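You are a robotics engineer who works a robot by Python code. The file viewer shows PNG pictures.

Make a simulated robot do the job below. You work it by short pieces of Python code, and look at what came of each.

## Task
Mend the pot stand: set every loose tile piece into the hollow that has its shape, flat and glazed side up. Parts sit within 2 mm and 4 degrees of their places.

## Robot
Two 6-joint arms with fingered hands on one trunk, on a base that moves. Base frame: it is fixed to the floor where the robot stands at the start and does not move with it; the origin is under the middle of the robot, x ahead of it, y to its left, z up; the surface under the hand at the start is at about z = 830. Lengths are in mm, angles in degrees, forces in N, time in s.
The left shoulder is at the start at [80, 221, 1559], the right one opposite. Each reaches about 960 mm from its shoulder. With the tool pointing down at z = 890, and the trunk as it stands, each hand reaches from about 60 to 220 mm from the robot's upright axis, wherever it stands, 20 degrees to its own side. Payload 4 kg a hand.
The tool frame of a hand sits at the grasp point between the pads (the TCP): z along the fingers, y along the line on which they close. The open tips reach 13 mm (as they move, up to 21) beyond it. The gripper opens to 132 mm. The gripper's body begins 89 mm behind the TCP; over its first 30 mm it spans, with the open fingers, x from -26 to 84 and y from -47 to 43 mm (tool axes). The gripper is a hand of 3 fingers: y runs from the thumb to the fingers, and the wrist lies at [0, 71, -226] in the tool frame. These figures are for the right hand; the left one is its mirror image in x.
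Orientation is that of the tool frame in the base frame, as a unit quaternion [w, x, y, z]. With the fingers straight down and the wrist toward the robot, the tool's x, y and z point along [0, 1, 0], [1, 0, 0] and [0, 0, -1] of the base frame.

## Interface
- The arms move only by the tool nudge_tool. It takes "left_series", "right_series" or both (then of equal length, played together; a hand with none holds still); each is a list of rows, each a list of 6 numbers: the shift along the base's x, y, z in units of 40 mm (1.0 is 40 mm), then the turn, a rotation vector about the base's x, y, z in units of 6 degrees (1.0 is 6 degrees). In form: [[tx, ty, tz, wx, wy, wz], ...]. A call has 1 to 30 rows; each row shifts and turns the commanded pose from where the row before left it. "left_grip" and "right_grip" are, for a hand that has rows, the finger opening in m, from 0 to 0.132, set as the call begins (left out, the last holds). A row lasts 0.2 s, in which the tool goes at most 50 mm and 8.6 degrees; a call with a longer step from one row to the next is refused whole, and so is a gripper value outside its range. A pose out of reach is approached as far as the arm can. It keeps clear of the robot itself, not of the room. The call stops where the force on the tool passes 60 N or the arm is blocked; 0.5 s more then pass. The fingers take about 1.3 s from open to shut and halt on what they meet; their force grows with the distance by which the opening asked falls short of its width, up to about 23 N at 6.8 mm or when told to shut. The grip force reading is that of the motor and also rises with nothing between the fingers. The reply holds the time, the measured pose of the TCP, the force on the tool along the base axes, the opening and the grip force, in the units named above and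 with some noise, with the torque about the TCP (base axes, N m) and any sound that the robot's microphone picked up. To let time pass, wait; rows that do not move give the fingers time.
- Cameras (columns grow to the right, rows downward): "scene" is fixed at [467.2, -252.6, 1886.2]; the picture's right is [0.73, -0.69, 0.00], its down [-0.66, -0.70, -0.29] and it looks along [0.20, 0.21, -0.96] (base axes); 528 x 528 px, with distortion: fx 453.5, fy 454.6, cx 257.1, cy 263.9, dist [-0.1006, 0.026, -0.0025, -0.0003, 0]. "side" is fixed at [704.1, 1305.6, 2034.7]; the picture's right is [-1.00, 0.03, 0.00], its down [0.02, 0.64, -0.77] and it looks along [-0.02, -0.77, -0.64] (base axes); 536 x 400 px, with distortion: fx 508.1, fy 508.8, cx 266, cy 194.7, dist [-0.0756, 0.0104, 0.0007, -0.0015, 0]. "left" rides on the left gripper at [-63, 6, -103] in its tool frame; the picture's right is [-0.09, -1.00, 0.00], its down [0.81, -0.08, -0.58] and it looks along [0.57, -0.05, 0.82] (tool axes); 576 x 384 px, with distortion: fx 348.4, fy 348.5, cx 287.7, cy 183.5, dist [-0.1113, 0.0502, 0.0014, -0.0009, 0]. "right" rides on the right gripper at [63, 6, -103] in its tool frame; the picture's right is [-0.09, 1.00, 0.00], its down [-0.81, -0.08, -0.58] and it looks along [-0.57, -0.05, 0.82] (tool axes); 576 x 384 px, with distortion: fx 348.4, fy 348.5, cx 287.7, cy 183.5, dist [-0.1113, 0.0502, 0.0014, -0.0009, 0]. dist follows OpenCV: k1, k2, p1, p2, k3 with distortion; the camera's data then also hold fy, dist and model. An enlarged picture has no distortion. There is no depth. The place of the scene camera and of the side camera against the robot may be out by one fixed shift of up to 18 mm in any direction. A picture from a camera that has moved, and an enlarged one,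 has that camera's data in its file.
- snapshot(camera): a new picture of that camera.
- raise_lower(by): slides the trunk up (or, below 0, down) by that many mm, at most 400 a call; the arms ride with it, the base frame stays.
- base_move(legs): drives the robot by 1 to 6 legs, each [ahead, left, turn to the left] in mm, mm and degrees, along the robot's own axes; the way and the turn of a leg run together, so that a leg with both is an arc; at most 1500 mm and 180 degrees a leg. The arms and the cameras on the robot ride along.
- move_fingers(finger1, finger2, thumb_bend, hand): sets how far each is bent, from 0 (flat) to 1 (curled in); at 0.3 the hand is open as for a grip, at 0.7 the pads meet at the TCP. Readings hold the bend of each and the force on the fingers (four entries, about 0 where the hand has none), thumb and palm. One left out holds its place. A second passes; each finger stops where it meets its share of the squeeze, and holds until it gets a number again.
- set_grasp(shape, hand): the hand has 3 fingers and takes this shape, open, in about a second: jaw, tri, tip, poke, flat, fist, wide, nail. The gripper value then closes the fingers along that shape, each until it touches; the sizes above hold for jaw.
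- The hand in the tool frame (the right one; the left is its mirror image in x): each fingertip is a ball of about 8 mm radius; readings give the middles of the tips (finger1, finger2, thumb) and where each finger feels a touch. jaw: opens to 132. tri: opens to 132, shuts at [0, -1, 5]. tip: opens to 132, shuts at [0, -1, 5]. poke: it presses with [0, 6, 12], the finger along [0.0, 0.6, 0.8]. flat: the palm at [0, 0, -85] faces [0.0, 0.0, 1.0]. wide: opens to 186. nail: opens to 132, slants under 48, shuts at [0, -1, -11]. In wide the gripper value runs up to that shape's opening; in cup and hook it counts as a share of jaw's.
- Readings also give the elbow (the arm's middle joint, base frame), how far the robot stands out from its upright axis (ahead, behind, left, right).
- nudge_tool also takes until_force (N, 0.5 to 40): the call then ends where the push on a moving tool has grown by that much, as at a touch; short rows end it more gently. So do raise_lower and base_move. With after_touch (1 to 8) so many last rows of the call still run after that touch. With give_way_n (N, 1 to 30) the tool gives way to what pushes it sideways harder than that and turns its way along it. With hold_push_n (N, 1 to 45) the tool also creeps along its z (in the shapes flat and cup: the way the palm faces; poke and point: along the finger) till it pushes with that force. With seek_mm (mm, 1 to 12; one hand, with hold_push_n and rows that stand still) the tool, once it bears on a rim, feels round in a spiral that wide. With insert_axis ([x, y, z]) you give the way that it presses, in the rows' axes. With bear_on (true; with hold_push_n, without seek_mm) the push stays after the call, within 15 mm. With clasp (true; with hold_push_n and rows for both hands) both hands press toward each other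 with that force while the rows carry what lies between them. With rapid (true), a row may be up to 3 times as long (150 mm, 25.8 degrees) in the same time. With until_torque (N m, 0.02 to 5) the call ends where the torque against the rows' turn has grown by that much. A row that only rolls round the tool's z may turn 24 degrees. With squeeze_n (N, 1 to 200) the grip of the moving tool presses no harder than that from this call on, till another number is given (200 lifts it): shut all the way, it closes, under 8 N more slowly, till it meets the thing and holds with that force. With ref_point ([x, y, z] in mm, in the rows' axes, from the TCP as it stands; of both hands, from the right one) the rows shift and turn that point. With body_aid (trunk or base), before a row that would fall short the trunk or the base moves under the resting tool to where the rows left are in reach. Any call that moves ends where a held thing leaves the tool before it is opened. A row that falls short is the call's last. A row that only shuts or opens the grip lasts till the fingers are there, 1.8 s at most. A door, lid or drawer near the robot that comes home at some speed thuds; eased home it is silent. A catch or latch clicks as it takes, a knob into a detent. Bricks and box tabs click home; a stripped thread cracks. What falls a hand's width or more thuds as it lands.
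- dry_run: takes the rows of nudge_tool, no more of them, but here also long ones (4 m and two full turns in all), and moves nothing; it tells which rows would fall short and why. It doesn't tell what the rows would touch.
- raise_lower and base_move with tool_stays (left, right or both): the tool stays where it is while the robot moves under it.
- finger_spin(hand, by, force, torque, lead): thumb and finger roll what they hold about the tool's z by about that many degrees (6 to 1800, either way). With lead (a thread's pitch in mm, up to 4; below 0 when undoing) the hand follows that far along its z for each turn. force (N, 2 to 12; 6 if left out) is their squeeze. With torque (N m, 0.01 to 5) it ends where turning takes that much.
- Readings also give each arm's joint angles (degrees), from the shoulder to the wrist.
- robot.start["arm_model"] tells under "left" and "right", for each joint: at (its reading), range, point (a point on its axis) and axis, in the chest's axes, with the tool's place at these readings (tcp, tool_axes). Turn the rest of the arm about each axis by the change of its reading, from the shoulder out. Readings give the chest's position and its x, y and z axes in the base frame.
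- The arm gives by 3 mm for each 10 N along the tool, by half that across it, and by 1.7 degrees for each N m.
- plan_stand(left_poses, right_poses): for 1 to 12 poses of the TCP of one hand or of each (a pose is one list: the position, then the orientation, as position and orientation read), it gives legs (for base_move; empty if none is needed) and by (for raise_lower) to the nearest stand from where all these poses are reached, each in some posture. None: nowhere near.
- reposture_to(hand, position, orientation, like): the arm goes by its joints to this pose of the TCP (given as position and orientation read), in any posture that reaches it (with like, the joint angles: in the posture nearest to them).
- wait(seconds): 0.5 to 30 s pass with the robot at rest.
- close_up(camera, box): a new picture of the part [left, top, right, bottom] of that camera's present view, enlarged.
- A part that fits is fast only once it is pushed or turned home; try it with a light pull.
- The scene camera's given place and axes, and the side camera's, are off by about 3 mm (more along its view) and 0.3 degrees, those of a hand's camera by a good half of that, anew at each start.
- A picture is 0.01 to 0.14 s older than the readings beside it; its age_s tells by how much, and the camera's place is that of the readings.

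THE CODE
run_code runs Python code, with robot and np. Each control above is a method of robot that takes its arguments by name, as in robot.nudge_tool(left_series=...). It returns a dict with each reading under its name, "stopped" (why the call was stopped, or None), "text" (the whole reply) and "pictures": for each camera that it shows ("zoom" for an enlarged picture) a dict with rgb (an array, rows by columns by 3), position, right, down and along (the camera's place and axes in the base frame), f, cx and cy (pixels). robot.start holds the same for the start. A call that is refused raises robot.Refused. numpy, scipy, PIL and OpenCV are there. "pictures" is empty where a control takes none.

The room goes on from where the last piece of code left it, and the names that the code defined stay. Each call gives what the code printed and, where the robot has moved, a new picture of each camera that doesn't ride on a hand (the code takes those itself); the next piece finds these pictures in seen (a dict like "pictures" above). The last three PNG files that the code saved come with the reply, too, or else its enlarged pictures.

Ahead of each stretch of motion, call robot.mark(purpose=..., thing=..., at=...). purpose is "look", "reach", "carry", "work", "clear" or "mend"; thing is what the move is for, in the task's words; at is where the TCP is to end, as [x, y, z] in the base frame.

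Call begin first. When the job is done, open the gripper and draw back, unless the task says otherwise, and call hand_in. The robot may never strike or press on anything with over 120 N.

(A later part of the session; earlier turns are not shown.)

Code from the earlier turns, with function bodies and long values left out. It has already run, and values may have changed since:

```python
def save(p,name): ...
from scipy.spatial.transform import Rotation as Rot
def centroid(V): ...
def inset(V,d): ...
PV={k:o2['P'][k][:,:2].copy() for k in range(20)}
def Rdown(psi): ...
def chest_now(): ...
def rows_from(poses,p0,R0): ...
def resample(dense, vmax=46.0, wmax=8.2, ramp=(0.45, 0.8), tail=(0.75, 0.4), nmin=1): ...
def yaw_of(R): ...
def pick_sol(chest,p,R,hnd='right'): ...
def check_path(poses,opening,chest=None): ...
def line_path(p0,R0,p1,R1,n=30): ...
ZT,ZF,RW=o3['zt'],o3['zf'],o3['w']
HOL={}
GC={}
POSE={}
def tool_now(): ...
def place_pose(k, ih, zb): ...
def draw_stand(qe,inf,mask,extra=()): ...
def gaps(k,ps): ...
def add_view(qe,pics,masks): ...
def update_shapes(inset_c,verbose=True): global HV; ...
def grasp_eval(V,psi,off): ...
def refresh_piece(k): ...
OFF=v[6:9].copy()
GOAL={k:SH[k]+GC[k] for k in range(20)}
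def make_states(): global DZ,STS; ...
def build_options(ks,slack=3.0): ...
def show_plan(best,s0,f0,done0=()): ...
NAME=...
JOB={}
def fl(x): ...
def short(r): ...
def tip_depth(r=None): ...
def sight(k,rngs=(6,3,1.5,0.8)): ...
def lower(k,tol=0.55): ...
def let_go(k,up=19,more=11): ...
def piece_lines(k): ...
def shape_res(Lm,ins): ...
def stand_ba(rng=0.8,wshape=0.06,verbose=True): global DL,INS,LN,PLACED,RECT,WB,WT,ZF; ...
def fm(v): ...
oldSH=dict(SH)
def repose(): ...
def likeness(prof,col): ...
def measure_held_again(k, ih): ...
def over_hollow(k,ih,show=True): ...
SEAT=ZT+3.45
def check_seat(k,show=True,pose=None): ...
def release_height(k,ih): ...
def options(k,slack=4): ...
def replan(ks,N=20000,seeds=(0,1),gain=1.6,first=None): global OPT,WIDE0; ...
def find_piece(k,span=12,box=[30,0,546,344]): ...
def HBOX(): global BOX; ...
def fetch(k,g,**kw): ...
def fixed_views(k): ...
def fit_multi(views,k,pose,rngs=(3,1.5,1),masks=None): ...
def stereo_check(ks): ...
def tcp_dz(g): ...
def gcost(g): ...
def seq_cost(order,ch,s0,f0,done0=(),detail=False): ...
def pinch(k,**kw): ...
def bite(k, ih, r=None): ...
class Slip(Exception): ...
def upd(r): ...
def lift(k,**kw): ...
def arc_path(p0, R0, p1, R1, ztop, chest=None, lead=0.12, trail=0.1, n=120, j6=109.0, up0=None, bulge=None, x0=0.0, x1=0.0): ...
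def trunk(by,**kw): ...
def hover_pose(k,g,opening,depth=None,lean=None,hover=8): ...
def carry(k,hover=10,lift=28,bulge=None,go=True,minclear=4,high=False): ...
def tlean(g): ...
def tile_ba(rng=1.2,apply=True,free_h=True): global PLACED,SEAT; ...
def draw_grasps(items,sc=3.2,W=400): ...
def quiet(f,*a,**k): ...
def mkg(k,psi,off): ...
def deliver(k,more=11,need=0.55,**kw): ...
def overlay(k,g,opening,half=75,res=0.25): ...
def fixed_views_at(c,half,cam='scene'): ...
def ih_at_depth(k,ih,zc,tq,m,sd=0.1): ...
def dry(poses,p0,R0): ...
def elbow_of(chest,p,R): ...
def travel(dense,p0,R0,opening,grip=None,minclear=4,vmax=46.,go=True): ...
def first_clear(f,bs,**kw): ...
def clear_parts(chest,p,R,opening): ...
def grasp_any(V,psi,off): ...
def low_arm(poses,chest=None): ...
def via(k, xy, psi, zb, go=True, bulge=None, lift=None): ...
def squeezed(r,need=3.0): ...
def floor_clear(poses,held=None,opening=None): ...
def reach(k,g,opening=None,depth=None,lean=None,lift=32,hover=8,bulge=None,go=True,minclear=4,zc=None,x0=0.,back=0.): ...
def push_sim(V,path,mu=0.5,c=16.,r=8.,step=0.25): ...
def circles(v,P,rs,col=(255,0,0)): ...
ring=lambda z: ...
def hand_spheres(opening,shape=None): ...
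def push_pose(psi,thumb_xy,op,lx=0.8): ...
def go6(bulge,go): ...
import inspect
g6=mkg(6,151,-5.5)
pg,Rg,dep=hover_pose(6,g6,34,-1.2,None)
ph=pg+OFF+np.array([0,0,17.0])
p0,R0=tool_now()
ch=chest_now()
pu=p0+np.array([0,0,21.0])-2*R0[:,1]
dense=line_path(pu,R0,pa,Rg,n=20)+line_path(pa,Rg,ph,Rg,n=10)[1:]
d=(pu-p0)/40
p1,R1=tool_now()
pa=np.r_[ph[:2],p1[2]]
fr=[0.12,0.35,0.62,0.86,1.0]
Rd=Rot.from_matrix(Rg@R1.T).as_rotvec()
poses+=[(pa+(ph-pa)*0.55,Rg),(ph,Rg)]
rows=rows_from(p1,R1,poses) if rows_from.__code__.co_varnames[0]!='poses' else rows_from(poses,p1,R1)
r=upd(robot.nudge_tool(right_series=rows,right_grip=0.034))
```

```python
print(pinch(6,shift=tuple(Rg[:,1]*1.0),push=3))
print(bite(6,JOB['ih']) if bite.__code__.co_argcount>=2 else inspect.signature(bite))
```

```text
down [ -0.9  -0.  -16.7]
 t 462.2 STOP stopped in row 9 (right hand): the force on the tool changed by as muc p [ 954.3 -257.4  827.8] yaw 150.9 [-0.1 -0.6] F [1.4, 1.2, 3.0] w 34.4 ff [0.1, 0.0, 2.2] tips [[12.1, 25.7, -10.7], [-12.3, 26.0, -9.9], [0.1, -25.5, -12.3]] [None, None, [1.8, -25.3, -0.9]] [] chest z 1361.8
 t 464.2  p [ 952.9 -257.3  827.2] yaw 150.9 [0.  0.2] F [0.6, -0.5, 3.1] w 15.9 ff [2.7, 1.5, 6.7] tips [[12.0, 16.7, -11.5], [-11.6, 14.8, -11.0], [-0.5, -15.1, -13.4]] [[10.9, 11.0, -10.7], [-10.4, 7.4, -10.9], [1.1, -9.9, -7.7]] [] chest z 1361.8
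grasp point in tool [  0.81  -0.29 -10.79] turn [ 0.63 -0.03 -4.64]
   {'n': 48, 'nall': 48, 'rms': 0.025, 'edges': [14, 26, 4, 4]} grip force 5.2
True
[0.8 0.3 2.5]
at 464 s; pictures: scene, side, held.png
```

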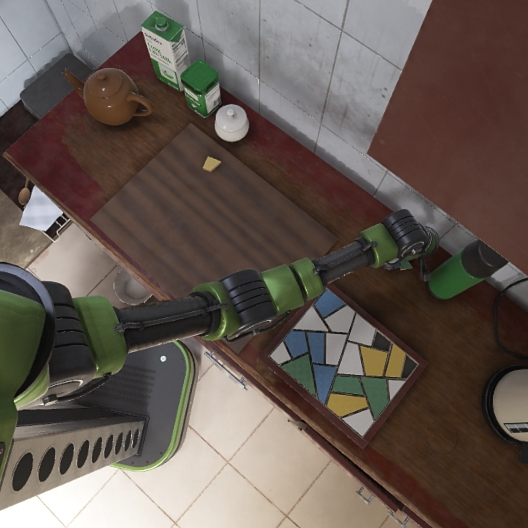

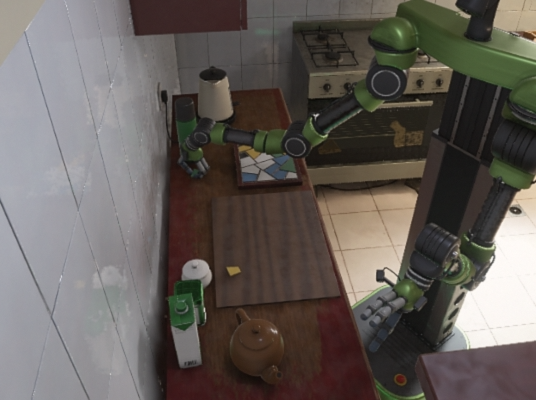

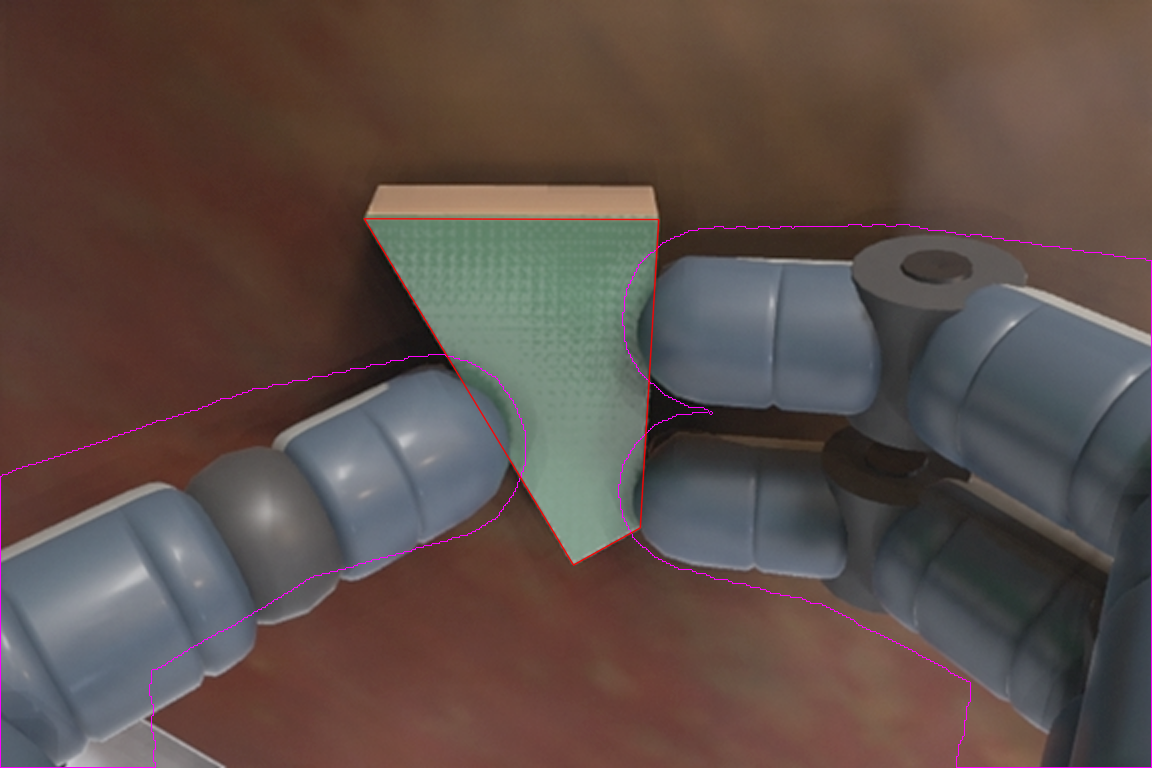

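```python
ch=chest_now()
for zb in (ZT+4, ZT+8, ZT+11, ZT+15):
    pp=place_pose(6,JOB['ih'],zb)
    print(zb, np.round(pp[0],1), round(yaw_of(pp[1]),1), [np.round(x,1) if x is not None else None for x in pick_sol(ch,pp[0],pp[1])])
pp=place_pose(6,JOB['ih'],ZT+4)
for dz in (-40,-20,-10,0,10,20,40,60,80):
    c2=(ch[0]+np.array([0,0,dz]),ch[1])
    print(dz,[np.round(x,1) if x is not None else None for x in pick_sol(c2,pp[0],pp[1])])
print(release_height(6,JOB['ih']), ZT, SEAT)
```

```text
854.3496471009723 [ 758.1 -436.8  852.6] -79.0 [array([  81.8,   51.3,   31.7,   22.4, -115.7,   36.7]), array([ 25.2,  72.7,  29.7, 141.6,  -0.7, 135.3])]
858.3496471009723 [ 758.1 -436.8  856.6] -79.0 [array([  81.8,   50.9,   33.1,   22.6, -116.6,   37.2]), array([ 25.2,  73.1,  31.1, 141.4,  -1.6, 134.8])]
861.3496471009723 [ 758.1 -436.8  859.6] -79.0 [array([  81.8,   50.7,   34.1,   22.8, -117.3,   37.5]), array([ 25.2,  73.3,  32.1, 141.2,  -2.3, 134.5])]
865.3496471009723 [ 758.1 -436.8  863.6] -79.0 [array([  81.8,   50.4,   35.4,   23. , -118.2,   37.9]), array([ 25.2,  73.6,  33.4, 141. ,  -3.2, 134.1])]
-40 [array([  81.8,   49.1,   42.7,   24.4, -123.7,   40.7]), array([ 25.2,  74.9,  40.7, 139.6,  -8.7, 131.3])]
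-20 [array([  81.8,   49.8,   37.9,   23.4, -120.1,   38.8]), array([ 25.2,  74.2,  35.9, 140.6,  -5.1, 133.2])]
-10 [array([  81.8,   50.4,   35.1,   22.9, -118. ,   37.8]), array([ 25.2,  73.6,  33.1, 141.1,  -3. , 134.2])]
0 [array([  81.8,   51.3,   31.7,   22.4, -115.7,   36.7]), array([ 25.2,  72.7,  29.7, 141.6,  -0.7, 135.3])]
10 [array([  81.8,   52.6,   27.4,   21.9, -112.9,   35.5]), array([ 25.2,  71.4,  25.4, 142.1,   2.1, 136.5])]
20 [array([  81.8,   54.8,   21.2,   21.4, -109.2,   33.9]), array([ 25.2,  69.2,  19.2, 142.6,   5.8, 138.1])]
40 [None, None]
60 [None, None]
80 [None, None]
(np.float64(853.6881666748442), [-0.2, 0.3, 3.3]) 850.3496471009723 854.1368518343634
at 464 s; pictures: none, as the robot has not moved
```

```python
ok=lift(6,dz=10)
print(ok)
if ok:
    trunk(17)
    for b in (None,(-30,40),(-50,50),(-60,20),(-40,70)):
        try:
            print(b); carry(6,hover=9,lift=24,bulge=b,go=False)
        except AssertionError as e: print('no',str(e)[:200])
```

```text
bite at the pinch [0.8 0.3 2.5]
 t 465.1  p [ 952.9 -257.5  835.4] yaw 150.9 [-0.   0.3] F [0.9, 1.6, -0.3] w 15.5 ff [2.6, 1.3, 3.7] tips [[12.0, 16.7, -11.5], [-11.6, 14.8, -11.0], [-0.3, -16.7, -12.5]] [[12.3, 9.9, -10.8], [-10.9, 7.9, -11.2], [1.8, -8.9, -11.4]] [] chest z 1361.8
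grasp point in tool [  0.83  -0.38 -10.47] turn [-0.3  -0.34 -4.62]
   {'n': 49, 'nall': 49, 'rms': 0.024, 'edges': [15, 26, 4, 4]}
 bite [1.  0.4 2.1]
True
 t 466.1  p [ 952.9 -256.8  853.5] yaw 150.9 [-0.   0.3] F [0.8, -0.6, -0.3] w 15.5 ff [2.6, 1.3, 3.8] tips [[12.0, 16.7, -11.5], [-11.6, 14.8, -11.0], [-0.3, -16.7, -12.5]] [[12.9, 9.1, -11.2], [-11.0, 7.9, -11.3], [3.0, -9.1, -11.2]] [] chest z 1378.7
None
 path {'n': 37, 'unreach': 10, 'margins': array([ 25.,  67.,  19., 124.,  -4.,   7.]), 'clear': np.float64(-9.3), 'tilt': np.float64(26.1)} heights [28, 32, 33, 34, 27, 27, 27, 27, 27, 27, 26, 26, 26, 26, 26, 26, 26, 26, 26, 20, 20, 20, 19, 19, 19, 19, 19, 18, 17, 15, 13, 12, 10, 8, 9, 9, 4]
no path not good
(-30, 40)
 path {'n': 36, 'unreach': 0, 'margins': array([ 25.,  69.,  19., 124.,  -1.,   7.]), 'clear': np.float64(11.8), 'tilt': np.float64(37.2)} heights [28, 32, 33, 27, 27, 27, 26, 26, 26, 26, 26, 26, 26, 20, 17, 13, 11, 8, 7, 6, 5, 5, 6, 7, 8, 10, 10, 11, 11, 12, 12, 10, 8, 9, 9, 4]
no path not good
(-50, 50)
 path {'n': 36, 'unreach': 0, 'margins': array([ 25.,  69.,  19., 123.,  -1.,   7.]), 'clear': np.float64(18.1), 'tilt': np.float64(38.2)} heights [28, 32, 26, 27, 27, 26, 26, 26, 26, 26, 26, 20, 20, 18, 15, 12, 9, 7, 6, 5, 5, 5, 5, 7, 8, 10, 10, 11, 11, 12, 12, 10, 8, 9, 9, 4]
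no path not good
(-60, 20)
 path {'n': 36, 'unreach': 0, 'margins': array([ 25.,  69.,  19., 123.,  -1.,   7.]), 'clear': np.float64(10.6), 'tilt': np.float64(37.6)} heights [28, 32, 26, 27, 26, 26, 26, 26, 26, 26, 20, 20, 20, 20, 16, 13, 11, 8, 7, 5, 5, 5, 5, 6, 8, 10, 10, 11, 11, 12, 12, 10, 8, 9, 9, 4]
no path not good
(-40, 70)
 path {'n': 36, 'unreach': 0, 'margins': array([ 25.,  69.,  19., 123.,  -1.,   7.]), 'clear': np.float64(22.9), 'tilt': np.float64(38.4)} heights [28, 32, 26, 27, 27, 26, 26, 26, 26, 26, 26, 26, 20, 17, 14, 11, 9, 7, 5, 5, 4, 5, 6, 7, 8, 10, 10, 11, 11, 12, 12, 10, 8, 9, 9, 4]
no path not good
at 466 s; pictures: scene, side, held.png
```

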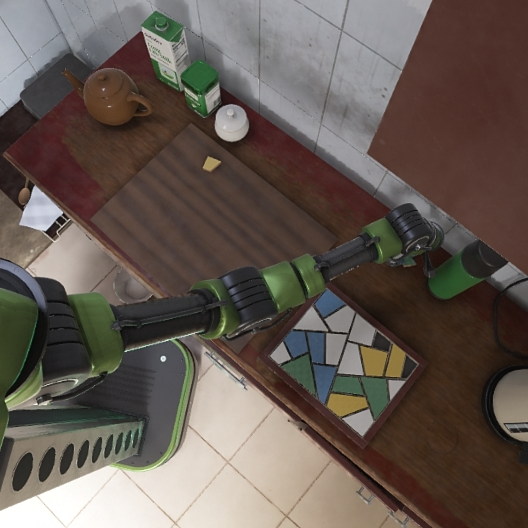

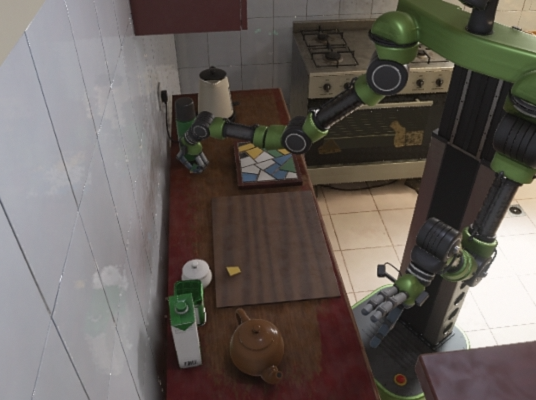

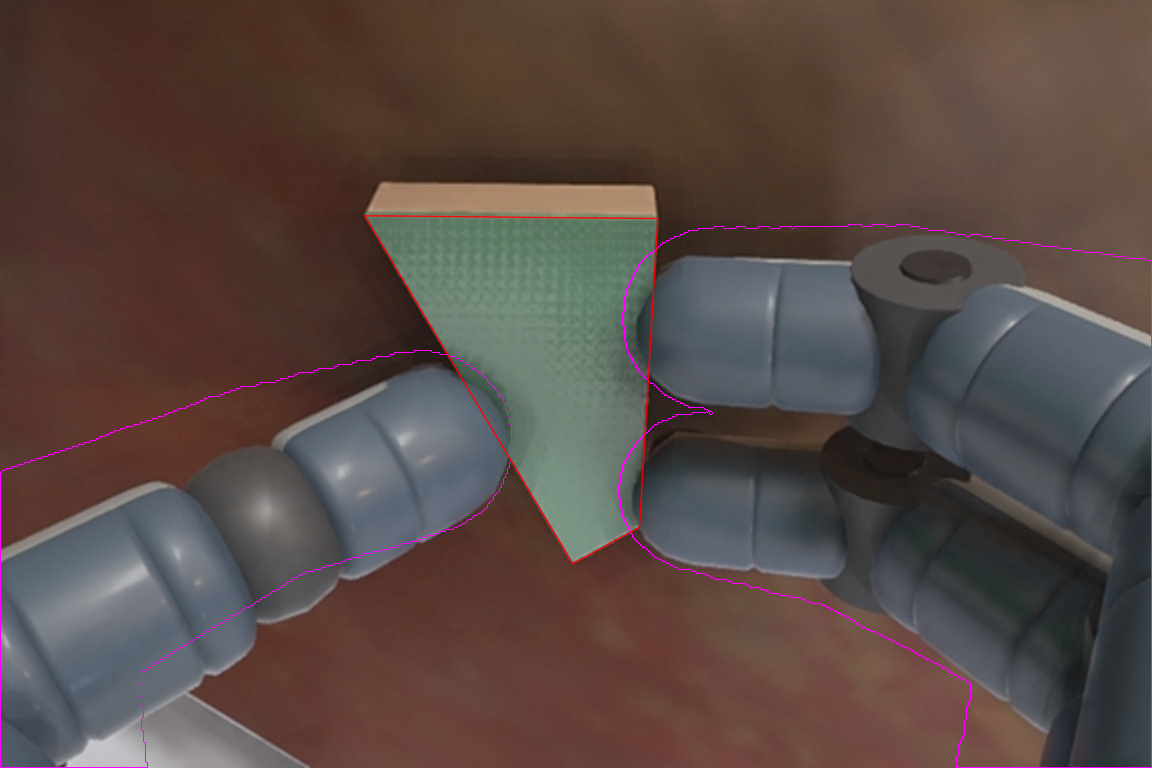

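```python
ch=chest_now(); p0,R0=tool_now()
SH=ch[0]+ch[1]@np.array([80.,-221.,0.])
print('shoulder',SH)
def leaned(p,R,j6=111.0,ch=ch):
    Rr=R.copy(); tot=0
    for it in range(10):
        q,m=pick_sol(ch,p,Rr)
        if q is None: return None,None
        ex=abs(q[4])-j6
        if ex<=0.1: return Rr,tot
        w=p+Rr@np.array([0,71,-226.]); u=(w-SH)[:2]; u/=np.linalg.norm(u); ax=np.array([-u[1],u[0],0])
        best=None
        for s in (1,-1):
            R2=Rot.from_rotvec(s*ax*np.radians(0.5)).as_matrix()@Rr
            q2,_=pick_sol(ch,p,R2)
            if q2 is not None and (best is None or abs(q2[4])<best[0]): best=(abs(q2[4]),s)
        if best is None: return None,None
        sl=(abs(q[4])-best[0])/0.5
        if sl<=0.02: return None,None
        a=min(ex/sl,8)
        Rr=Rot.from_rotvec(best[1]*ax*np.radians(a)).as_matrix()@Rr; tot+=a
    return Rr,tot
ph6,Rh6=place_pose(6,JOB['ih'],ZT+10)[:2]
print(ph6, yaw_of(Rh6), pick_sol(ch,ph6,Rh6))
for f in (0,0.25,0.5,0.75,0.9,1.0):
    row=[]
    for psi in (120,90,60,30,0,-20,-40,-60,-79):
        p=np.r_[(p0+(ph6-p0)*f)[:2],872.0]
        Rr,t=leaned(p,Rdown(psi))
        if Rr is None: row.append('   --   '); continue
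        c=check_path([(p,Rr)],16)['clear']
        row.append('%3.0f/%4.0f'%(t,c))
    print(f,' '.join(row))
```

```text
shoulder [ 323.78927502  -30.39864055 1378.21836517]
[ 758.06730632 -436.67290668  858.87684644] -78.9807291710156 (array([  82.07261289,   54.70790665,   22.9733081 ,   22.18914416,
       -111.46864252,   34.40279108]), array([ 24.92738711,  69.29209335,  20.9733081 , 141.81085584,
         3.53135748, 137.59720892]))
0   0/  12   0/   8    --       --       --       --       --       --       --   
0.25   0/  -4   0/  13   0/   9    --       --       --       --       --       --   
0.5   0/  39   0/  34   0/  36   0/   1    --       --       --       --       --   
0.75   0/  85   0/  82   0/  54   0/  22   0/  10    --       --       --      0/  42
0.9   0/ 118   0/ 109   0/  74   0/  48    --       --       --       --       --   
1.0   0/ 110   0/ 117   0/  92   0/  68    --       --       --       --       --
at 466 s; pictures: none, as the robot has not moved
```

```python
def leaned(p,R,j6=112.0,j4=16.0,ch=ch,tmax=42):
    w=p+R@np.array([0,71,-226.]); u=(w-SH)[:2]; u/=np.linalg.norm(u); ax=np.array([-u[1],u[0],0])
    def f(t):
        R2=Rot.from_rotvec(-ax*np.radians(t)).as_matrix()@R
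        q,m=pick_sol(ch,p,R2)
        return R2,(q is not None and abs(q[4])<=j6 and q[2]>=j4 and m.min()>=1)
    if f(0)[1]: return R,0.0
    lo=0
    for t in np.arange(4,tmax+1,4):
        if f(t)[1]:
            hi=t
            for i in range(4):
                mid=(lo+hi)/2
                if f(mid)[1]: hi=mid
                else: lo=mid
            return f(hi)[0],hi
        lo=t
    return None,None
for bx in ((0,0),(-25,27)):
  print(bx)
  for f in (0,0.25,0.5,0.75,0.9,1.0):
    row=[]
    for psi in (120,90,60,30,0,-20,-40,-60,-79):
        p=np.r_[(p0+(ph6-p0)*f)[:2]+np.array(bx)*np.sin(np.pi*f),872.0]
        Rr,t=leaned(p,Rdown(psi))
        if Rr is None: row.append('   --   '); continue
        c=check_path([(p,Rr)],16)['clear']
        row.append('%3.0f/%4.0f'%(t,c))
    print(f,' '.join(row))
```

```text
(0, 0)
0   0/  12   0/   8   6/  26  14/  28  18/  36  18/  23  18/   8  15/  -2  12/  -5
0.25   0/  -4   0/  13   0/   9   6/  21  10/   5  12/  -4  11/  -6   9/  -4   6/  -2
0.5   0/  39   0/  34   0/  36   0/   1  20/  34  27/  40  27/  43  21/  48   2/   2
0.75   0/  85   0/  82   0/  54   0/  22   0/  10  29/  86  30/  96  27/  94   0/  43
0.9   0/ 118   0/ 109   0/  74   0/  48  21/ 103  29/ 119  31/ 130  29/ 119  21/ 102
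1.0   0/ 110   0/ 117   0/  92   0/  68  20/ 117  28/ 141  32/ 139  30/ 137  23/ 124
(-25, 27)
0   0/  12   0/   8   6/  26  14/  28  18/  36  18/  23  18/   8  15/  -2  12/  -5
0.25   0/  20   0/  39   0/  35   0/  32  24/  47  28/  43  26/  42   3/  -4   0/  -3
0.5   0/  66   0/  66   0/  65   7/  64  28/  74  32/  80  32/  79  27/  80  16/  69
0.75   0/ 103   0/  98   0/  77   0/  44  26/ 102  32/ 106  33/ 113  30/ 123  22/  96
0.9   0/ 124   0/ 118   0/  83   0/  55  23/ 118  30/ 126  32/ 136  30/ 130  23/ 112
1.0   0/ 110   0/ 117   0/  92   0/  68  20/ 117  28/ 141  32/ 139  30/ 137  23/ 124
at 466 s; pictures: none, as the robot has not moved
```

```python
def at_wrist(th,r,psi,z):
    w=SH[:2]+r*np.array([np.cos(np.radians(th)),np.sin(np.radians(th))])
    return np.r_[w-71*np.array([np.cos(np.radians(psi)),np.sin(np.radians(psi))]),z]
for z in (866,874):
  print('z',z)
  for psi in (60,40,20,0,-20,-35,-50,-65,-79):
    th=-44
    out=[]
    for r in np.arange(560,690,2.0):
        p=at_wrist(th,r,psi,z); q,m=pick_sol(ch,p,Rdown(psi))
        if q is not None and abs(q[4])<=113.5 and q[2]>=10: out.append((r,q[2],q[4]))
    if out:
        p=at_wrist(th,out[0][0],psi,z)
        print(psi,'r',out[0][0],out[-1][0],'J4',round(out[0][1]),round(out[-1][1]),'J6',round(out[0][2]),round(out[-1][2]),np.round(p),check_path([(p,Rdown(psi))],16)['clear'])
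    else: print(psi,'none')
```

```text
z 866
60 r 560.0 660.0 J4 70 14 J6 -89 -69 [ 691. -481.  866.] 131.1
40 r 560.0 660.0 J4 70 15 J6 -102 -82 [ 672. -465.  866.] 154.1
20 r 570.0 660.0 J4 67 15 J6 -113 -94 [ 667. -451.  866.] 155.4
0 r 644.0 660.0 J4 36 16 J6 -113 -104 [ 716. -478.  866.] 82.0
-20 r 660.0 660.0 J4 16 16 J6 -112 -112 [ 732. -465.  866.] 65.5
-35 none
-50 none
-65 r 660.0 660.0 J4 16 16 J6 -112 -112 [ 769. -425.  866.] 66.6
-79 r 654.0 660.0 J4 27 16 J6 -113 -108 [ 781. -415.  866.] 72.4
z 874
60 r 560.0 662.0 J4 71 19 J6 -90 -72 [ 691. -481.  874.] 131.1
40 r 560.0 662.0 J4 71 20 J6 -103 -84 [ 672. -465.  874.] 154.1
20 r 580.0 662.0 J4 65 20 J6 -113 -96 [ 674. -458.  874.] 147.5
0 r 648.0 662.0 J4 35 20 J6 -113 -107 [ 719. -481.  874.] 80.1
-20 none
-35 none
-50 none
-65 none
-79 r 658.0 662.0 J4 26 20 J6 -113 -110 [ 784. -418.  874.] 69.4
at 466 s; pictures: none, as the robot has not moved
```

```python
from scipy.interpolate import PchipInterpolator as PC
from scipy.ndimage import gaussian_filter1d as gf
psi0=yaw_of(R0); psi1=yaw_of(Rh6)
dR0=Rot.from_matrix(R0@Rdown(psi0).T).as_rotvec(); dR1=Rot.from_matrix(Rh6@Rdown(psi1).T).as_rotvec()
def build(ztop=874.0,bx=(-28,30),rW=655.0,j6=111.5,n=140):
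    S=np.linspace(0,1,n)
    u=np.clip((S-0.02)/0.96,0,1)
    psi=psi0+(psi1-psi0)*u
    fF=PC([psi1,-60,-40,-20,0,30,60,90,120,psi0],[1,0.995,0.98,0.95,0.90,0.77,0.58,0.36,0.14,0])
    f=fF(np.clip(psi,psi1,psi0))
    zF=PC([0,0.12,0.25,0.7,0.9,1],[p0[2],p0[2]+(ztop-p0[2])*0.75,ztop,ztop,ph6[2]+7,ph6[2]])
    rF=PC([psi1,-65,-10,0,10,20,40,psi0],[640,rW,rW,rW-3,635,610,560,500])
    W=[];T=[]
    def pose(wxy,ps,t,z,s):
        uu=(wxy-SH[:2]); uu/=np.linalg.norm(uu); ax=np.array([-uu[1],uu[0],0])
        R=Rot.from_rotvec(-ax*np.radians(t)).as_matrix()@Rot.from_rotvec(dR0*(1-s)+dR1*s).as_matrix()@Rdown(ps)
        o=R@np.array([0,71,-226.]); return np.r_[wxy-o[:2],z],R
    for s,ps,ff in zip(S,psi,f):
        xy=(p0+(ph6-p0)*ff)[:2]+np.array(bx)*np.sin(np.pi*ff)
        R=Rot.from_rotvec(dR0*(1-s)+dR1*s).as_matrix()@Rdown(ps)
        w=xy+(R@np.array([0,71,-226.]))[:2]; r=np.linalg.norm(w-SH[:2]); r2=max(r,float(rF(np.clip(ps,psi1,psi0))))
        W.append(SH[:2]+(w-SH[:2])*r2/r)
    W=np.array(W); Ws=gf(W,2,axis=0,mode='nearest'); k_=np.clip(np.minimum(S,1-S)/0.06,0,1)[:,None]; W=W+(Ws-W)*k_
    for s,ps,w in zip(S,psi,W):
        t=0
        for t in np.arange(0,16,0.5):
            p,R=pose(w,ps,t,float(zF(s)),s); q,m=pick_sol(ch,p,R)
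            if q is not None and abs(q[4])<=j6: break
        T.append(t)
    T=np.array(T); T2=np.maximum(gf(T,4,mode='nearest')*1.1,0); T2*=np.clip((1-S)/0.05,0,1)
    dense=[pose(w,ps,t,float(zF(s)),s) for s,ps,w,t in zip(S,psi,W,T2)]
    return dense,T2
dense,T2=build()
for (p,R),t in list(zip(dense,T2))[::8]+[(dense[-1],T2[-1])]:
    q,m=pick_sol(ch,p,R); print(np.round(p),round(yaw_of(R)),round(t,1),None if q is None else np.round(q))
print(np.round(dense[0][0]-p0,2),np.round(dense[-1][0]-ph6,2))
try: travel(dense,p0,R0,16,go=False)
except AssertionError as e: print('no',str(e)[:400])
```

```text
[ 952. -257.  853.] 151 0.0 [  54.   38.   54.   -9.  -53. -166.]
[ 943. -260.  862.] 142 0.0 [  53.   37.   58.  -16.  -57. -156.]
[ 925. -265.  869.] 128 0.0 [  53.   35.   62.  -24.  -64. -141.]
[ 904. -273.  872.] 114 0.0 [  53.   33.   65.  -30.  -72. -129.]
[ 877. -284.  874.] 101 0.0 [  54.   32.   67.  -35.  -80. -119.]
[ 852. -298.  874.] 87 0.0 [  56.   31.   69.  -38.  -87. -109.]
[ 830. -315.  874.] 73 0.0 [  58.   32.   68.  -40.  -94. -100.]
[ 812. -333.  874.] 59 0.0 [  60.   33.   66.  -41. -101.  -91.]
[ 797. -354.  874.] 45 0.0 [  63.   35.   62.  -40. -107.  -81.]
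[ 790. -376.  874.] 32 1.5 [  66.   39.   56.  -37. -111.  -70.]
[ 795. -403.  874.] 18 5.5 [  68.   42.   50.  -32. -111.  -56.]
[ 801. -428.  874.] 4 7.0 [  71.   49.   38.  -26. -111.  -42.]
[ 798. -442.  874.] -9 8.8 [  73.   52.   32.  -19. -111.  -29.]
[ 794. -451.  873.] -23 10.3 [  75.   54.   29.  -11. -111.  -17.]
[ 783. -451.  871.] -37 7.6 [  77.   57.   21.   -3. -111.   -4.]
[ 778. -452.  868.] -51 6.6 None
[ 768. -445.  865.] -65 3.3 [  81.   59.   16.   14. -109.   20.]
[ 760. -438.  861.] -79 0.4 [  82.   55.   24.   22. -112.   34.]
[ 758. -437.  859.] -79 0.0 [  82.   55.   23.   22. -111.   34.]
[ 0. -0.  0.] [0. 0. 0.]
Traceback (most recent call last):
  File "code173", line 38, in <module>
    try: travel(dense,p0,R0,16,go=False)
         ~~~~~~^^^^^^^^^^^^^^^^^^^^^^^^^
  File "code108", line 3, in travel
    fc=floor_clear(poses,JOB['k'] if grip is None else None,grip); print(' path',ck,'heights',fc)
  File "code127", line 3, in floor_clear
    if held is not None: pts=[now,verts(held,JOB['ih'],-TH)]
                                  ~~~~~^^^^^^^^^^^^^^^^^^^^
  File "code29", line 9, in verts
    t,R=pose or POSE[k]; return to3(SH[k],dz)@R.T+t
                                    ~~^^^
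IndexError: index 6 is out of bounds for axis 0 with size 3
at 466 s; pictures: none, as the robot has not moved
```

```python
import types,dis
SHO=SH.copy()
def gl_used(c):
    s={i.argval for i in dis.get_instructions(c) if i.opname=='LOAD_GLOBAL'}
    for k in c.co_consts:
        if hasattr(k,'co_code'): s|=gl_used(k)
    return s
mine={'PC','gf','f','c','s','g','hp','d','r','p0','R0','pu','pa','ph','pg','Rg','ch','fr','Rd','poses','rows','pp','b','dense','row','t','th','out','z','psi','m','q','c2','zb','dz','bx','T2','leaned','build','at_wrist','SH','p','R','fn','dep','p1','R1','ok','psi0','psi1','dR0','dR1','Rr','SHO','e'}
for n_,f_ in list(globals().items()):
    if isinstance(f_,types.FunctionType) and f_.__code__.co_filename.startswith('code') and int(f_.__code__.co_filename[4:])<160:
        u_=gl_used(f_.__code__)&mine
        if u_: print(n_,f_.__code__.co_filename,u_)
print()
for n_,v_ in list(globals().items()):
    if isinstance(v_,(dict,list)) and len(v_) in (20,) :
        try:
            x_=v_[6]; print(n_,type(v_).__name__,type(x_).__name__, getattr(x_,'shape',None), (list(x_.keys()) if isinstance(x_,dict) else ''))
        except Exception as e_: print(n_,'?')
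```

```text
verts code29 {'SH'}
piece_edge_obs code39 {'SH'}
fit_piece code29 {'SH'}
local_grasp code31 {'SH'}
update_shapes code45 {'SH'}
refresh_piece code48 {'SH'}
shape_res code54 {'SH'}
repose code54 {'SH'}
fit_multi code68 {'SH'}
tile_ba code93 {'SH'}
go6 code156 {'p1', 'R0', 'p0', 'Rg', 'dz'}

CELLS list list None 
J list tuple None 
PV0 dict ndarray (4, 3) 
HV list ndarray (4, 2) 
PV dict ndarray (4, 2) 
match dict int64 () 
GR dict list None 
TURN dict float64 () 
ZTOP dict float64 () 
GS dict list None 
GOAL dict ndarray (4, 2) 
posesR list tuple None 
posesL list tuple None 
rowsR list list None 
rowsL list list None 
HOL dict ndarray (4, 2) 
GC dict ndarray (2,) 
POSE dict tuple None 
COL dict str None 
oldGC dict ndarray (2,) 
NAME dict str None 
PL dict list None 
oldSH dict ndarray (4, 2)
at 466 s; pictures: none, as the robot has not moved
```

```python
REC={}
for k_ in range(20):
    t_,R_=POSE[k_]
    A_=np.asarray(R_)[:2,:2]
    rec=np.linalg.solve(A_,(PV[k_]-t_[:2]).T).T
    REC[k_]=rec
    def dd(x):
        return round(float(np.abs(x-rec).max()),2) if x.shape==rec.shape else None
    print(k_,'HOL',dd(HOL[k_]-GC[k_]),'GOAL',dd(GOAL[k_]-GC[k_]),'old',dd(oldSH[k_]), 'tilt',round(float(np.degrees(np.arccos(min(1,R_[2][2])))),2))
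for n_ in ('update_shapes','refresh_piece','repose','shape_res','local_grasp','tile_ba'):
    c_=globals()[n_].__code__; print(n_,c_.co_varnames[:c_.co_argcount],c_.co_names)
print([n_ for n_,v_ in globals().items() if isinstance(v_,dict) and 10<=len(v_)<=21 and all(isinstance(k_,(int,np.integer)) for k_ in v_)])
```

```text
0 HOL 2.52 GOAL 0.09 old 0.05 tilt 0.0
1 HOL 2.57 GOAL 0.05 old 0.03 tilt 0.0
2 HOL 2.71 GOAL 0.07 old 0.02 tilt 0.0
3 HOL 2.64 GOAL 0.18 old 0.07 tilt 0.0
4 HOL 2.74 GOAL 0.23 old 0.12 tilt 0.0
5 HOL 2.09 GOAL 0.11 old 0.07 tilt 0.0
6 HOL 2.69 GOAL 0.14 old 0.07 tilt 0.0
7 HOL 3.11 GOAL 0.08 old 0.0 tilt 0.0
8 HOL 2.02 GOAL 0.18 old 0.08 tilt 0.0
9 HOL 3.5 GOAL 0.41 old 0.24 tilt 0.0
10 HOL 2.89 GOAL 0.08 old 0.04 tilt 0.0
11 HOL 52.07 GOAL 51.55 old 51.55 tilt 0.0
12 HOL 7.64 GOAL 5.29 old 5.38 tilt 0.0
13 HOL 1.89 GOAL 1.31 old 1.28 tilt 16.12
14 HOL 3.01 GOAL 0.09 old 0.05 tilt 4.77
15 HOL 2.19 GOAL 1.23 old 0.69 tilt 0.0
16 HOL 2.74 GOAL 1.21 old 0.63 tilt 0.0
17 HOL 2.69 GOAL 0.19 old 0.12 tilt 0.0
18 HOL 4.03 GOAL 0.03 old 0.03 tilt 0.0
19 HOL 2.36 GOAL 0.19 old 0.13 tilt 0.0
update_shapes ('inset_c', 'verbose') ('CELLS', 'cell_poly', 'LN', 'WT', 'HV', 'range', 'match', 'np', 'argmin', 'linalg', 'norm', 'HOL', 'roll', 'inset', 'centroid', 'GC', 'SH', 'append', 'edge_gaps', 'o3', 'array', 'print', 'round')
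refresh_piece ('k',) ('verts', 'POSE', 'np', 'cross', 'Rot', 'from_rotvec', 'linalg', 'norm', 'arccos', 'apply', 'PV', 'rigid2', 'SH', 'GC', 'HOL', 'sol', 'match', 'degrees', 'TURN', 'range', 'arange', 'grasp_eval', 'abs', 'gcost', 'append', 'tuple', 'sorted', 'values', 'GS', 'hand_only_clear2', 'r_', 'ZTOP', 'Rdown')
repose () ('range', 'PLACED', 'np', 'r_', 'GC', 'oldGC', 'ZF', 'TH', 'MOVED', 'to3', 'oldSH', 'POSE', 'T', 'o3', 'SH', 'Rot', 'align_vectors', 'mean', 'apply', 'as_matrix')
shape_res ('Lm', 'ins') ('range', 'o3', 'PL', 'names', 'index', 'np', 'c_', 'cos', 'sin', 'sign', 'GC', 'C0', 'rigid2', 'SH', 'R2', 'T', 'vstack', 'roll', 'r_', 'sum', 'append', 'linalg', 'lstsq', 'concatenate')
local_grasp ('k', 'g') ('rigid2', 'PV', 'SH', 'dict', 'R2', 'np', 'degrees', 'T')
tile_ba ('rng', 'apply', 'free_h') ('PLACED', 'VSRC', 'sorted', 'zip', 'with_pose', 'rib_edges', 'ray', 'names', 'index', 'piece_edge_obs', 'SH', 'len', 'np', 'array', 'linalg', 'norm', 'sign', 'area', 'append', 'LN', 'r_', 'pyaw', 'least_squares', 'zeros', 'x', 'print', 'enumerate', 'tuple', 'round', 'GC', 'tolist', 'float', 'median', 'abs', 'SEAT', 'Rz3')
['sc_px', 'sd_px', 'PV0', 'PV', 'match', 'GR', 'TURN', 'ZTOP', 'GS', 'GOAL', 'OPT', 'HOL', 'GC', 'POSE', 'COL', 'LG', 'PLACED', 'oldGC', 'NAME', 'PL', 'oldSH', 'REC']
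at 466 s; pictures: none, as the robot has not moved
```

```python
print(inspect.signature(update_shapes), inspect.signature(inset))
cs_=np.arange(0.3,2.5,0.002)
er_=[np.abs(inset(HOL[6],c_)-GC[6]-REC[6]).max() for c_ in cs_]
cbest=cs_[int(np.argmin(er_))]; print(cbest,min(er_))
SH={k_:inset(HOL[k_],cbest)-GC[k_] for k_ in range(20)}
for k_ in range(20):
    print(k_,'vs rec',round(float(np.abs(SH[k_]-REC[k_]).max()),3),'vs old',round(float(np.abs(SH[k_]-oldSH[k_]).max()),3),'centroid',np.round(centroid(SH[k_]),3))
```

```text
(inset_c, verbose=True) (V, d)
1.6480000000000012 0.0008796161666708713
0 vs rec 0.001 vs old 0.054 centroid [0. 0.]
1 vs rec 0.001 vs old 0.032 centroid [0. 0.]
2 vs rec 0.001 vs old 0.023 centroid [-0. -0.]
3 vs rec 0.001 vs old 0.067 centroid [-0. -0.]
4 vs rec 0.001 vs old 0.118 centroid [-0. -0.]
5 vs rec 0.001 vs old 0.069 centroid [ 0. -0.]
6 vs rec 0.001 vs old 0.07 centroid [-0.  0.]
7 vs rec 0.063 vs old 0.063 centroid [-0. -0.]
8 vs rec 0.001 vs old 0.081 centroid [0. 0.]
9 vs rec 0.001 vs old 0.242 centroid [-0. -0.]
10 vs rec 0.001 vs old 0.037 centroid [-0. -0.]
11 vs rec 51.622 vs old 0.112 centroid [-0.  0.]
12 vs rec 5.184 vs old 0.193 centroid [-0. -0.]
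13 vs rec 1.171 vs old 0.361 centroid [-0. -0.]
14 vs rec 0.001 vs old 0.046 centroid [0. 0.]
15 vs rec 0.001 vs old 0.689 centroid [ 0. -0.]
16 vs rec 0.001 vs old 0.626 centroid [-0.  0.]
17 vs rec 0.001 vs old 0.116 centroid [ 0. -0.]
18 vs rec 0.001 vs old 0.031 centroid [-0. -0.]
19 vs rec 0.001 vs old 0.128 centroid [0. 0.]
at 466 s; pictures: none, as the robot has not moved
```

```python
def build(ztop=874.0,bx=(-28,30),rW=650.0,j6=111.5,n=140,zlate=None):
    S=np.linspace(0,1,n)
    u=np.clip((S-0.02)/0.96,0,1)
    psi=psi0+(psi1-psi0)*u
    fF=PC([psi1,-60,-40,-20,0,30,60,90,120,psi0],[1,0.995,0.98,0.95,0.90,0.77,0.58,0.36,0.14,0])
    f=fF(np.clip(psi,psi1,psi0))
    zF=PC([0,0.12,0.25,0.7,0.9,1],[p0[2],p0[2]+(ztop-p0[2])*0.75,ztop,ztop,ph6[2]+8,ph6[2]])
    rF=PC([psi1,-65,-10,0,10,20,40,psi0],[640,rW,rW,rW-6,628,605,560,500])
    W=[];T=[]
    def pose(wxy,ps,t,z,s):
        uu=(wxy-SHO[:2]); uu/=np.linalg.norm(uu); ax=np.array([-uu[1],uu[0],0])
        R=Rot.from_rotvec(-ax*np.radians(t)).as_matrix()@Rot.from_rotvec(dR0*(1-s)+dR1*s).as_matrix()@Rdown(ps)
        o=R@np.array([0,71,-226.]); return np.r_[wxy-o[:2],z],R
    for s,ps,ff in zip(S,psi,f):
        xy=(p0+(ph6-p0)*ff)[:2]+np.array(bx)*np.sin(np.pi*ff)
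        R=Rot.from_rotvec(dR0*(1-s)+dR1*s).as_matrix()@Rdown(ps)
        w=xy+(R@np.array([0,71,-226.]))[:2]; r=np.linalg.norm(w-SHO[:2]); r2=max(r,float(rF(np.clip(ps,psi1,psi0))))
        if -70<ps<0: r2=min(r2,rW)
        W.append(SHO[:2]+(w-SHO[:2])*r2/r)
    W=np.array(W); Ws=gf(W,3,axis=0,mode='nearest'); k_=np.clip(np.minimum(S,1-S)/0.06,0,1)[:,None]; W=W+(Ws-W)*k_
    for s,ps,w in zip(S,psi,W):
        t=0
        for t in np.arange(0,22,0.5):
            p,R=pose(w,ps,t,float(zF(s)),s); q,m=pick_sol(ch,p,R)
            if q is not None and abs(q[4])<=j6: break
        T.append(t)
    T=np.array(T); T2=np.maximum(gf(T,3,mode='nearest')*1.05,0); T2*=np.clip((1-S)/0.04,0,1)
    dense=[pose(w,ps,t,float(zF(s)),s) for s,ps,w,t in zip(S,psi,W,T2)]
    return dense,T2
del leaned, at_wrist
dense,T2=build(rW=652)
for (p,R),t in list(zip(dense,T2))[::6]+[(dense[-1],T2[-1])]:
    q,m=pick_sol(ch,p,R); print(np.round(p),round(yaw_of(R)),round(t,1),None if q is None else np.round(q))
try: travel(dense,p0,R0,16,go=False)
except AssertionError as e: print('no',str(e)[:400])
```

```text
[ 952. -257.  853.] 151 0.0 [  54.   38.   54.   -9.  -53. -166.]
[ 947. -259.  860.] 145 0.0 [  54.   37.   57.  -13.  -56. -160.]
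[ 935. -263.  866.] 135 0.0 [  53.   36.   60.  -20.  -61. -148.]
[ 920. -267.  869.] 125 0.0 [  53.   35.   62.  -26.  -66. -138.]
[ 903. -273.  872.] 114 0.0 [  53.   33.   65.  -30.  -72. -129.]
[ 884. -281.  874.] 104 0.0 [  54.   32.   67.  -34.  -78. -121.]
[ 864. -291.  874.] 94 0.0 [  55.   32.   68.  -37.  -83. -114.]
[ 846. -302.  874.] 83 0.0 [  56.   31.   68.  -39.  -89. -107.]
[ 830. -315.  874.] 73 0.0 [  58.   32.   68.  -40.  -94. -100.]
[ 816. -329.  874.] 63 0.0 [ 59.  33.  66. -41. -99. -93.]
[ 804. -343.  874.] 52 0.0 [  61.   34.   64.  -40. -104.  -86.]
[ 794. -359.  874.] 42 0.0 [  64.   36.   60.  -39. -108.  -78.]
[ 789. -376.  874.] 32 1.1 [  66.   38.   56.  -37. -111.  -70.]
[ 794. -396.  874.] 21 4.7 [  68.   41.   52.  -34. -111.  -59.]
[ 799. -416.  874.] 11 7.6 [  70.   44.   47.  -29. -111.  -49.]
[ 801. -432.  874.] 1 9.0 [  71.   48.   39.  -24. -111.  -39.]
[ 801. -444.  874.] -9 10.4 [  73.   51.   35.  -19. -111.  -29.]
[ 800. -453.  874.] -20 12.7 [  75.   51.   35.  -13. -111.  -20.]
[ 798. -460.  873.] -30 14.2 [  76.   51.   35.   -7. -111.  -10.]
[ 795. -463.  871.] -41 14.6 [  78.   51.   34.   -1. -111.   -1.]
[ 790. -463.  869.] -51 13.6 [  79.   51.   34.    5. -111.    8.]
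[ 783. -460.  867.] -62 11.1 [  80.   51.   32.   12. -111.   17.]
[ 772. -450.  863.] -72 5.7 [  81.   54.   27.   18. -111.   27.]
[ 759. -437.  860.] -79 0.2 [  82.   55.   23.   22. -112.   34.]
[ 758. -437.  859.] -79 0.0 [  82.   55.   23.   22. -111.   34.]
 path {'n': 31, 'unreach': 0, 'margins': array([ 25.,  69.,  21., 123.,   4.,  10.]), 'clear': np.float64(8.3), 'tilt': np.float64(14.5)} heights [20, 24, 27, 23, 25, 26, 27, 27, 27, 20, 20, 20, 20, 20, 20, 19, 18, 16, 16, 16, 15, 15, 14, 13, 13, 12, 11, 10, 9, 7, 4]
 rapid 9.0 29
at 466 s; pictures: scene, side
```

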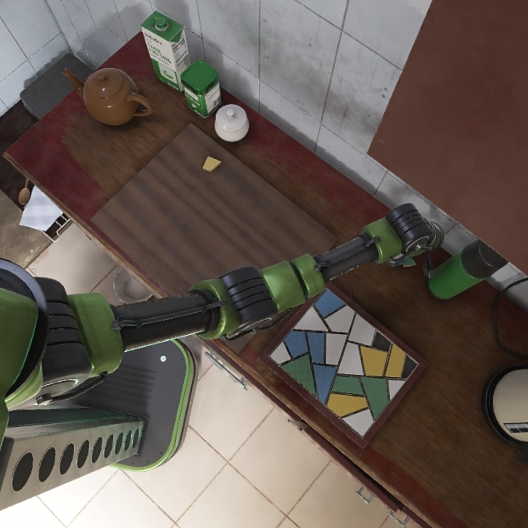

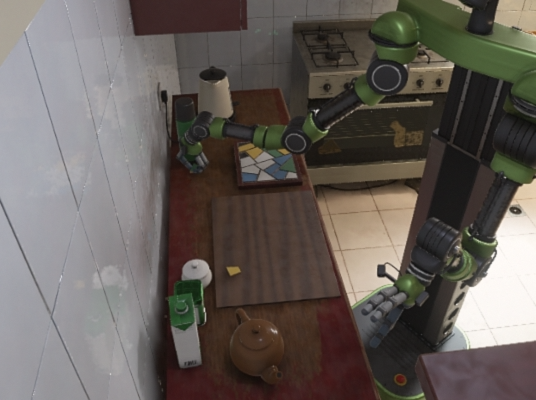

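```python
ph6,Rh6=place_pose(6,JOB['ih'],ZT+11)[:2]
for bx in ((-28,30),(-35,45),(-30,55),(-40,60)):
    dense,T2=build(rW=653,bx=bx,ztop=873)
    cl=[check_path([d_],16)['clear'] for d_ in dense[:60:3]]
    print(bx,np.round(cl))
    ps_=resample([(p0,R0)]+dense[1:],vmax=46,wmax=8.5,tail=(0.7,0.3)); print(len(ps_), check_path(ps_,16))
```

```text
(-28, 30) [24. 25. 27. 20. 14. 10.  8. 10. 14. 22. 33. 45. 52. 56. 58. 61. 65. 70.
 76. 77.]
30 {'n': 30, 'unreach': 0, 'margins': array([ 25.,  70.,  22., 123.,   3.,  10.]), 'clear': np.float64(8.3), 'tilt': np.float64(14.0)}
(-35, 45) [24. 25. 28. 22. 17. 14. 14. 17. 22. 31. 42. 54. 63. 70. 72. 74. 77. 81.
 86. 91.]
30 {'n': 30, 'unreach': 0, 'margins': array([ 25.,  70.,  22., 123.,   3.,  10.]), 'clear': np.float64(14.3), 'tilt': np.float64(14.0)}
(-30, 55) [24. 25. 29. 23. 19. 17. 17. 19. 24. 32. 42. 53. 65. 71. 74. 76. 78. 80.
 84. 89.]
30 {'n': 30, 'unreach': 0, 'margins': array([ 25.,  70.,  22., 123.,   3.,  10.]), 'clear': np.float64(16.9), 'tilt': np.float64(14.0)}
(-40, 60) [24. 26. 29. 24. 20. 19. 20. 23. 30. 39. 50. 62. 74. 81. 85. 86. 89. 92.
 95. 99.]
30 {'n': 30, 'unreach': 0, 'margins': array([ 25.,  70.,  22., 123.,   3.,  10.]), 'clear': np.float64(19.2), 'tilt': np.float64(14.0)}
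at 466 s; pictures: none, as the robot has not moved
```

```python
dense,T2=build(rW=653,bx=(-40,60),ztop=873)
ps_=resample([(p0,R0)]+dense[1:],vmax=46,wmax=8.5,tail=(0.7,0.3))
print(floor_clear(ps_,6,None))
rows=rows_from(ps_,p0,R0)
print(len(rows), max(np.linalg.norm(np.array(x)[3:])*6 for x in rows))
dr=robot.dry_run(right_series=rows); print(dr['text'][:300])
assert 'every row is in reach' in dr['text']
robot.mark(purpose='carry',thing=NAME[6],at=fl(place_pose(6,JOB['ih'],release_height(6,JOB['ih'])[0])[0]))
r=upd(robot.nudge_tool(right_series=rows)); short(r)
print(ph6, yaw_of(Rh6))
M_=over_hollow(6,JOB['ih'])
save(draw_stand(M_['pic'],M_['qe']) if False else M_['pic']['rgb'] if False else snap_dummy,'x.png') if False else None
```

```text
[19, 23, 27, 22, 24, 25, 26, 26, 26, 19, 19, 19, 19, 19, 17, 16, 15, 15, 15, 15, 14, 14, 13, 13, 13, 12, 11, 10, 8, 5]
30 8.349382499719042
every row is in reach
right fingertips at the last pose, as now bent (base frame): [[774.0, -451.0, 871.0], [750.0, -453.0, 871.0], [756.0, -421.0, 872.0]]
 t 472.7  p [ 759.7 -436.3  860.5] yaw -78.9 [ 0.5 -0.1] F [-1.0, -0.2, 0.5] w 15.9 ff [2.2, 1.5, 3.4] tips [[11.8, 15.8, -10.8], [-11.9, 12.9, -12.0], [-0.3, -16.7, -12.5]] [[12.0, 10.1, -10.0], [-10.3, 8.7, -10.5], [2.3, -9.8, -10.0]] [] chest z 1379.7
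[ 758.06730632 -436.67290668  859.87684644] -78.9807291710156
   in hand [  0.7  -0.6 -10.1] 45 48 0.084 | stand 344 189 247 0.145 [-0.19  2.41  0.18] | over hollow [ 0.42  1.39 10.73] [-0.2  1.4 -1. ] gaps [0.1 1.  2.7 2.8]
at 473 s; pictures: scene, side, 955_zoom.png
```

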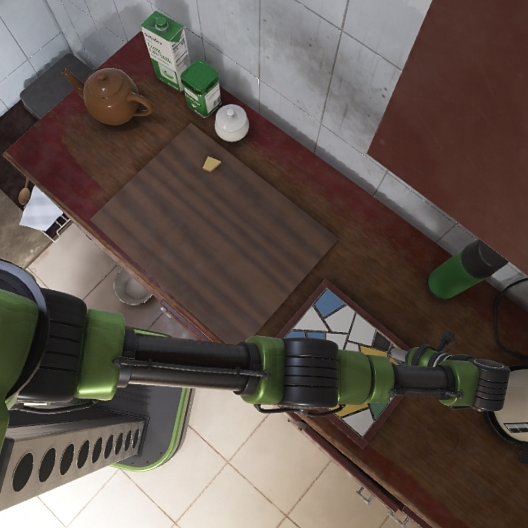

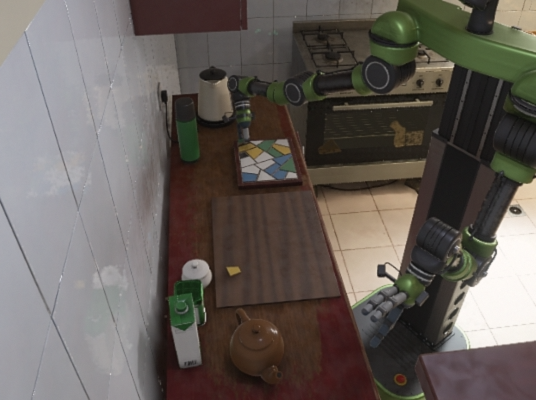

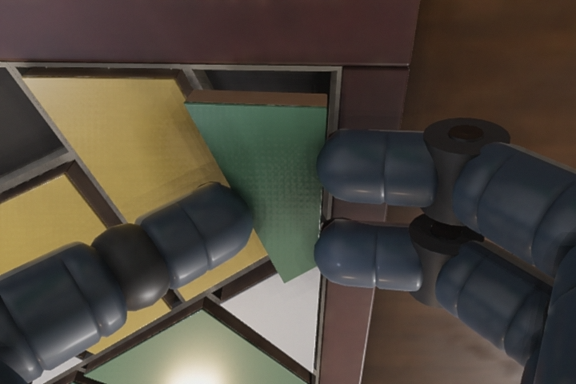

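```python
gmin=lower(6)
print('least gap',gmin)
if gmin>=0.55:
    print(let_go(6,up=12,more=8))
```

```text
in hand [  0.9  -0.4 -10.6] 42 48 0.07 | stand 345 189 247 0.139 [-0.19  2.41  0.17] | over hollow [ 0.61  1.27 11.21] [-0.3  1.9 -0.8] gaps [0.4 1.  2.6 2.8]
 release at 3.9 [0.2, -0.1, 3.9]
 t 473.7  p [ 759.6 -437.1  854.1] yaw -78.4 [ 0.6 -1.1] F [-1.0, 0.2, 0.3] w 15.4 ff [2.4, 1.2, 3.3] tips [[11.8, 15.8, -10.8], [-11.8, 14.7, -12.2], [-0.3, -16.7, -12.5]] [[11.8, 9.8, -10.4], [-11.0, 7.4, -11.0], [2.3, -9.0, -10.1]] [] chest z 1379.6
   in hand [  0.9  -0.3 -10.5] 49 50 0.076 | stand 312 170 222 0.145 [-1.21  3.8   0.29] | over hollow [0.52 1.37 4.53] [-0.  -0.5  0. ] gaps [0.7 0.9 2.9 3. ]
 t 475.4  p [ 758.  -438.9  853.4] yaw -78.4 [ 0.6 -1.1] F [-0.4, -1.1, 0.9] w 15.3 ff [2.5, 1.2, 4.5] tips [[11.8, 15.8, -10.8], [-11.8, 14.7, -12.2], [-0.3, -16.7, -12.5]] [[12.2, 9.4, -9.9], [-10.8, 8.0, -10.9], [0.9, -9.7, -8.5]] [] chest z 1379.6
   in hand [  1.   -0.3 -10.5] 49 50 0.092 | stand 305 170 220 0.145 [ 0.34  2.16 -0.27] | over hollow [-0.6  -0.72  3.89] [-0.2 -0.5  0.2] gaps [2.  2.2 0.9 0.7]
least gap 0.714300314537848
 t 477.5  p [ 756.9 -438.3  864. ] yaw -78.4 [ 0.6 -1.1] F [-0.2, 0.0, -0.3] w 25.3 ff [0.0, 0.0, 0.0] tips [[12.2, 20.7, -11.1], [-12.2, 21.1, -11.3], [0.4, -22.5, -11.7]]  [] chest z 1379.6
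  stand 406 236 278 0.106 | free fit corner heights [-0.7  0.  -0.6 -0.8] {'n': 60, 'nall': 60, 'rms': 0.057, 'edges': [24, 13, 19, 4]}
  flat fit [-0.66 -0.46] -1.0 gaps [1.25 2.02 0.94 0.95] 60 60 0.105 SEATED
None
at 477 s; pictures: scene, side, over.png, seat.png
```

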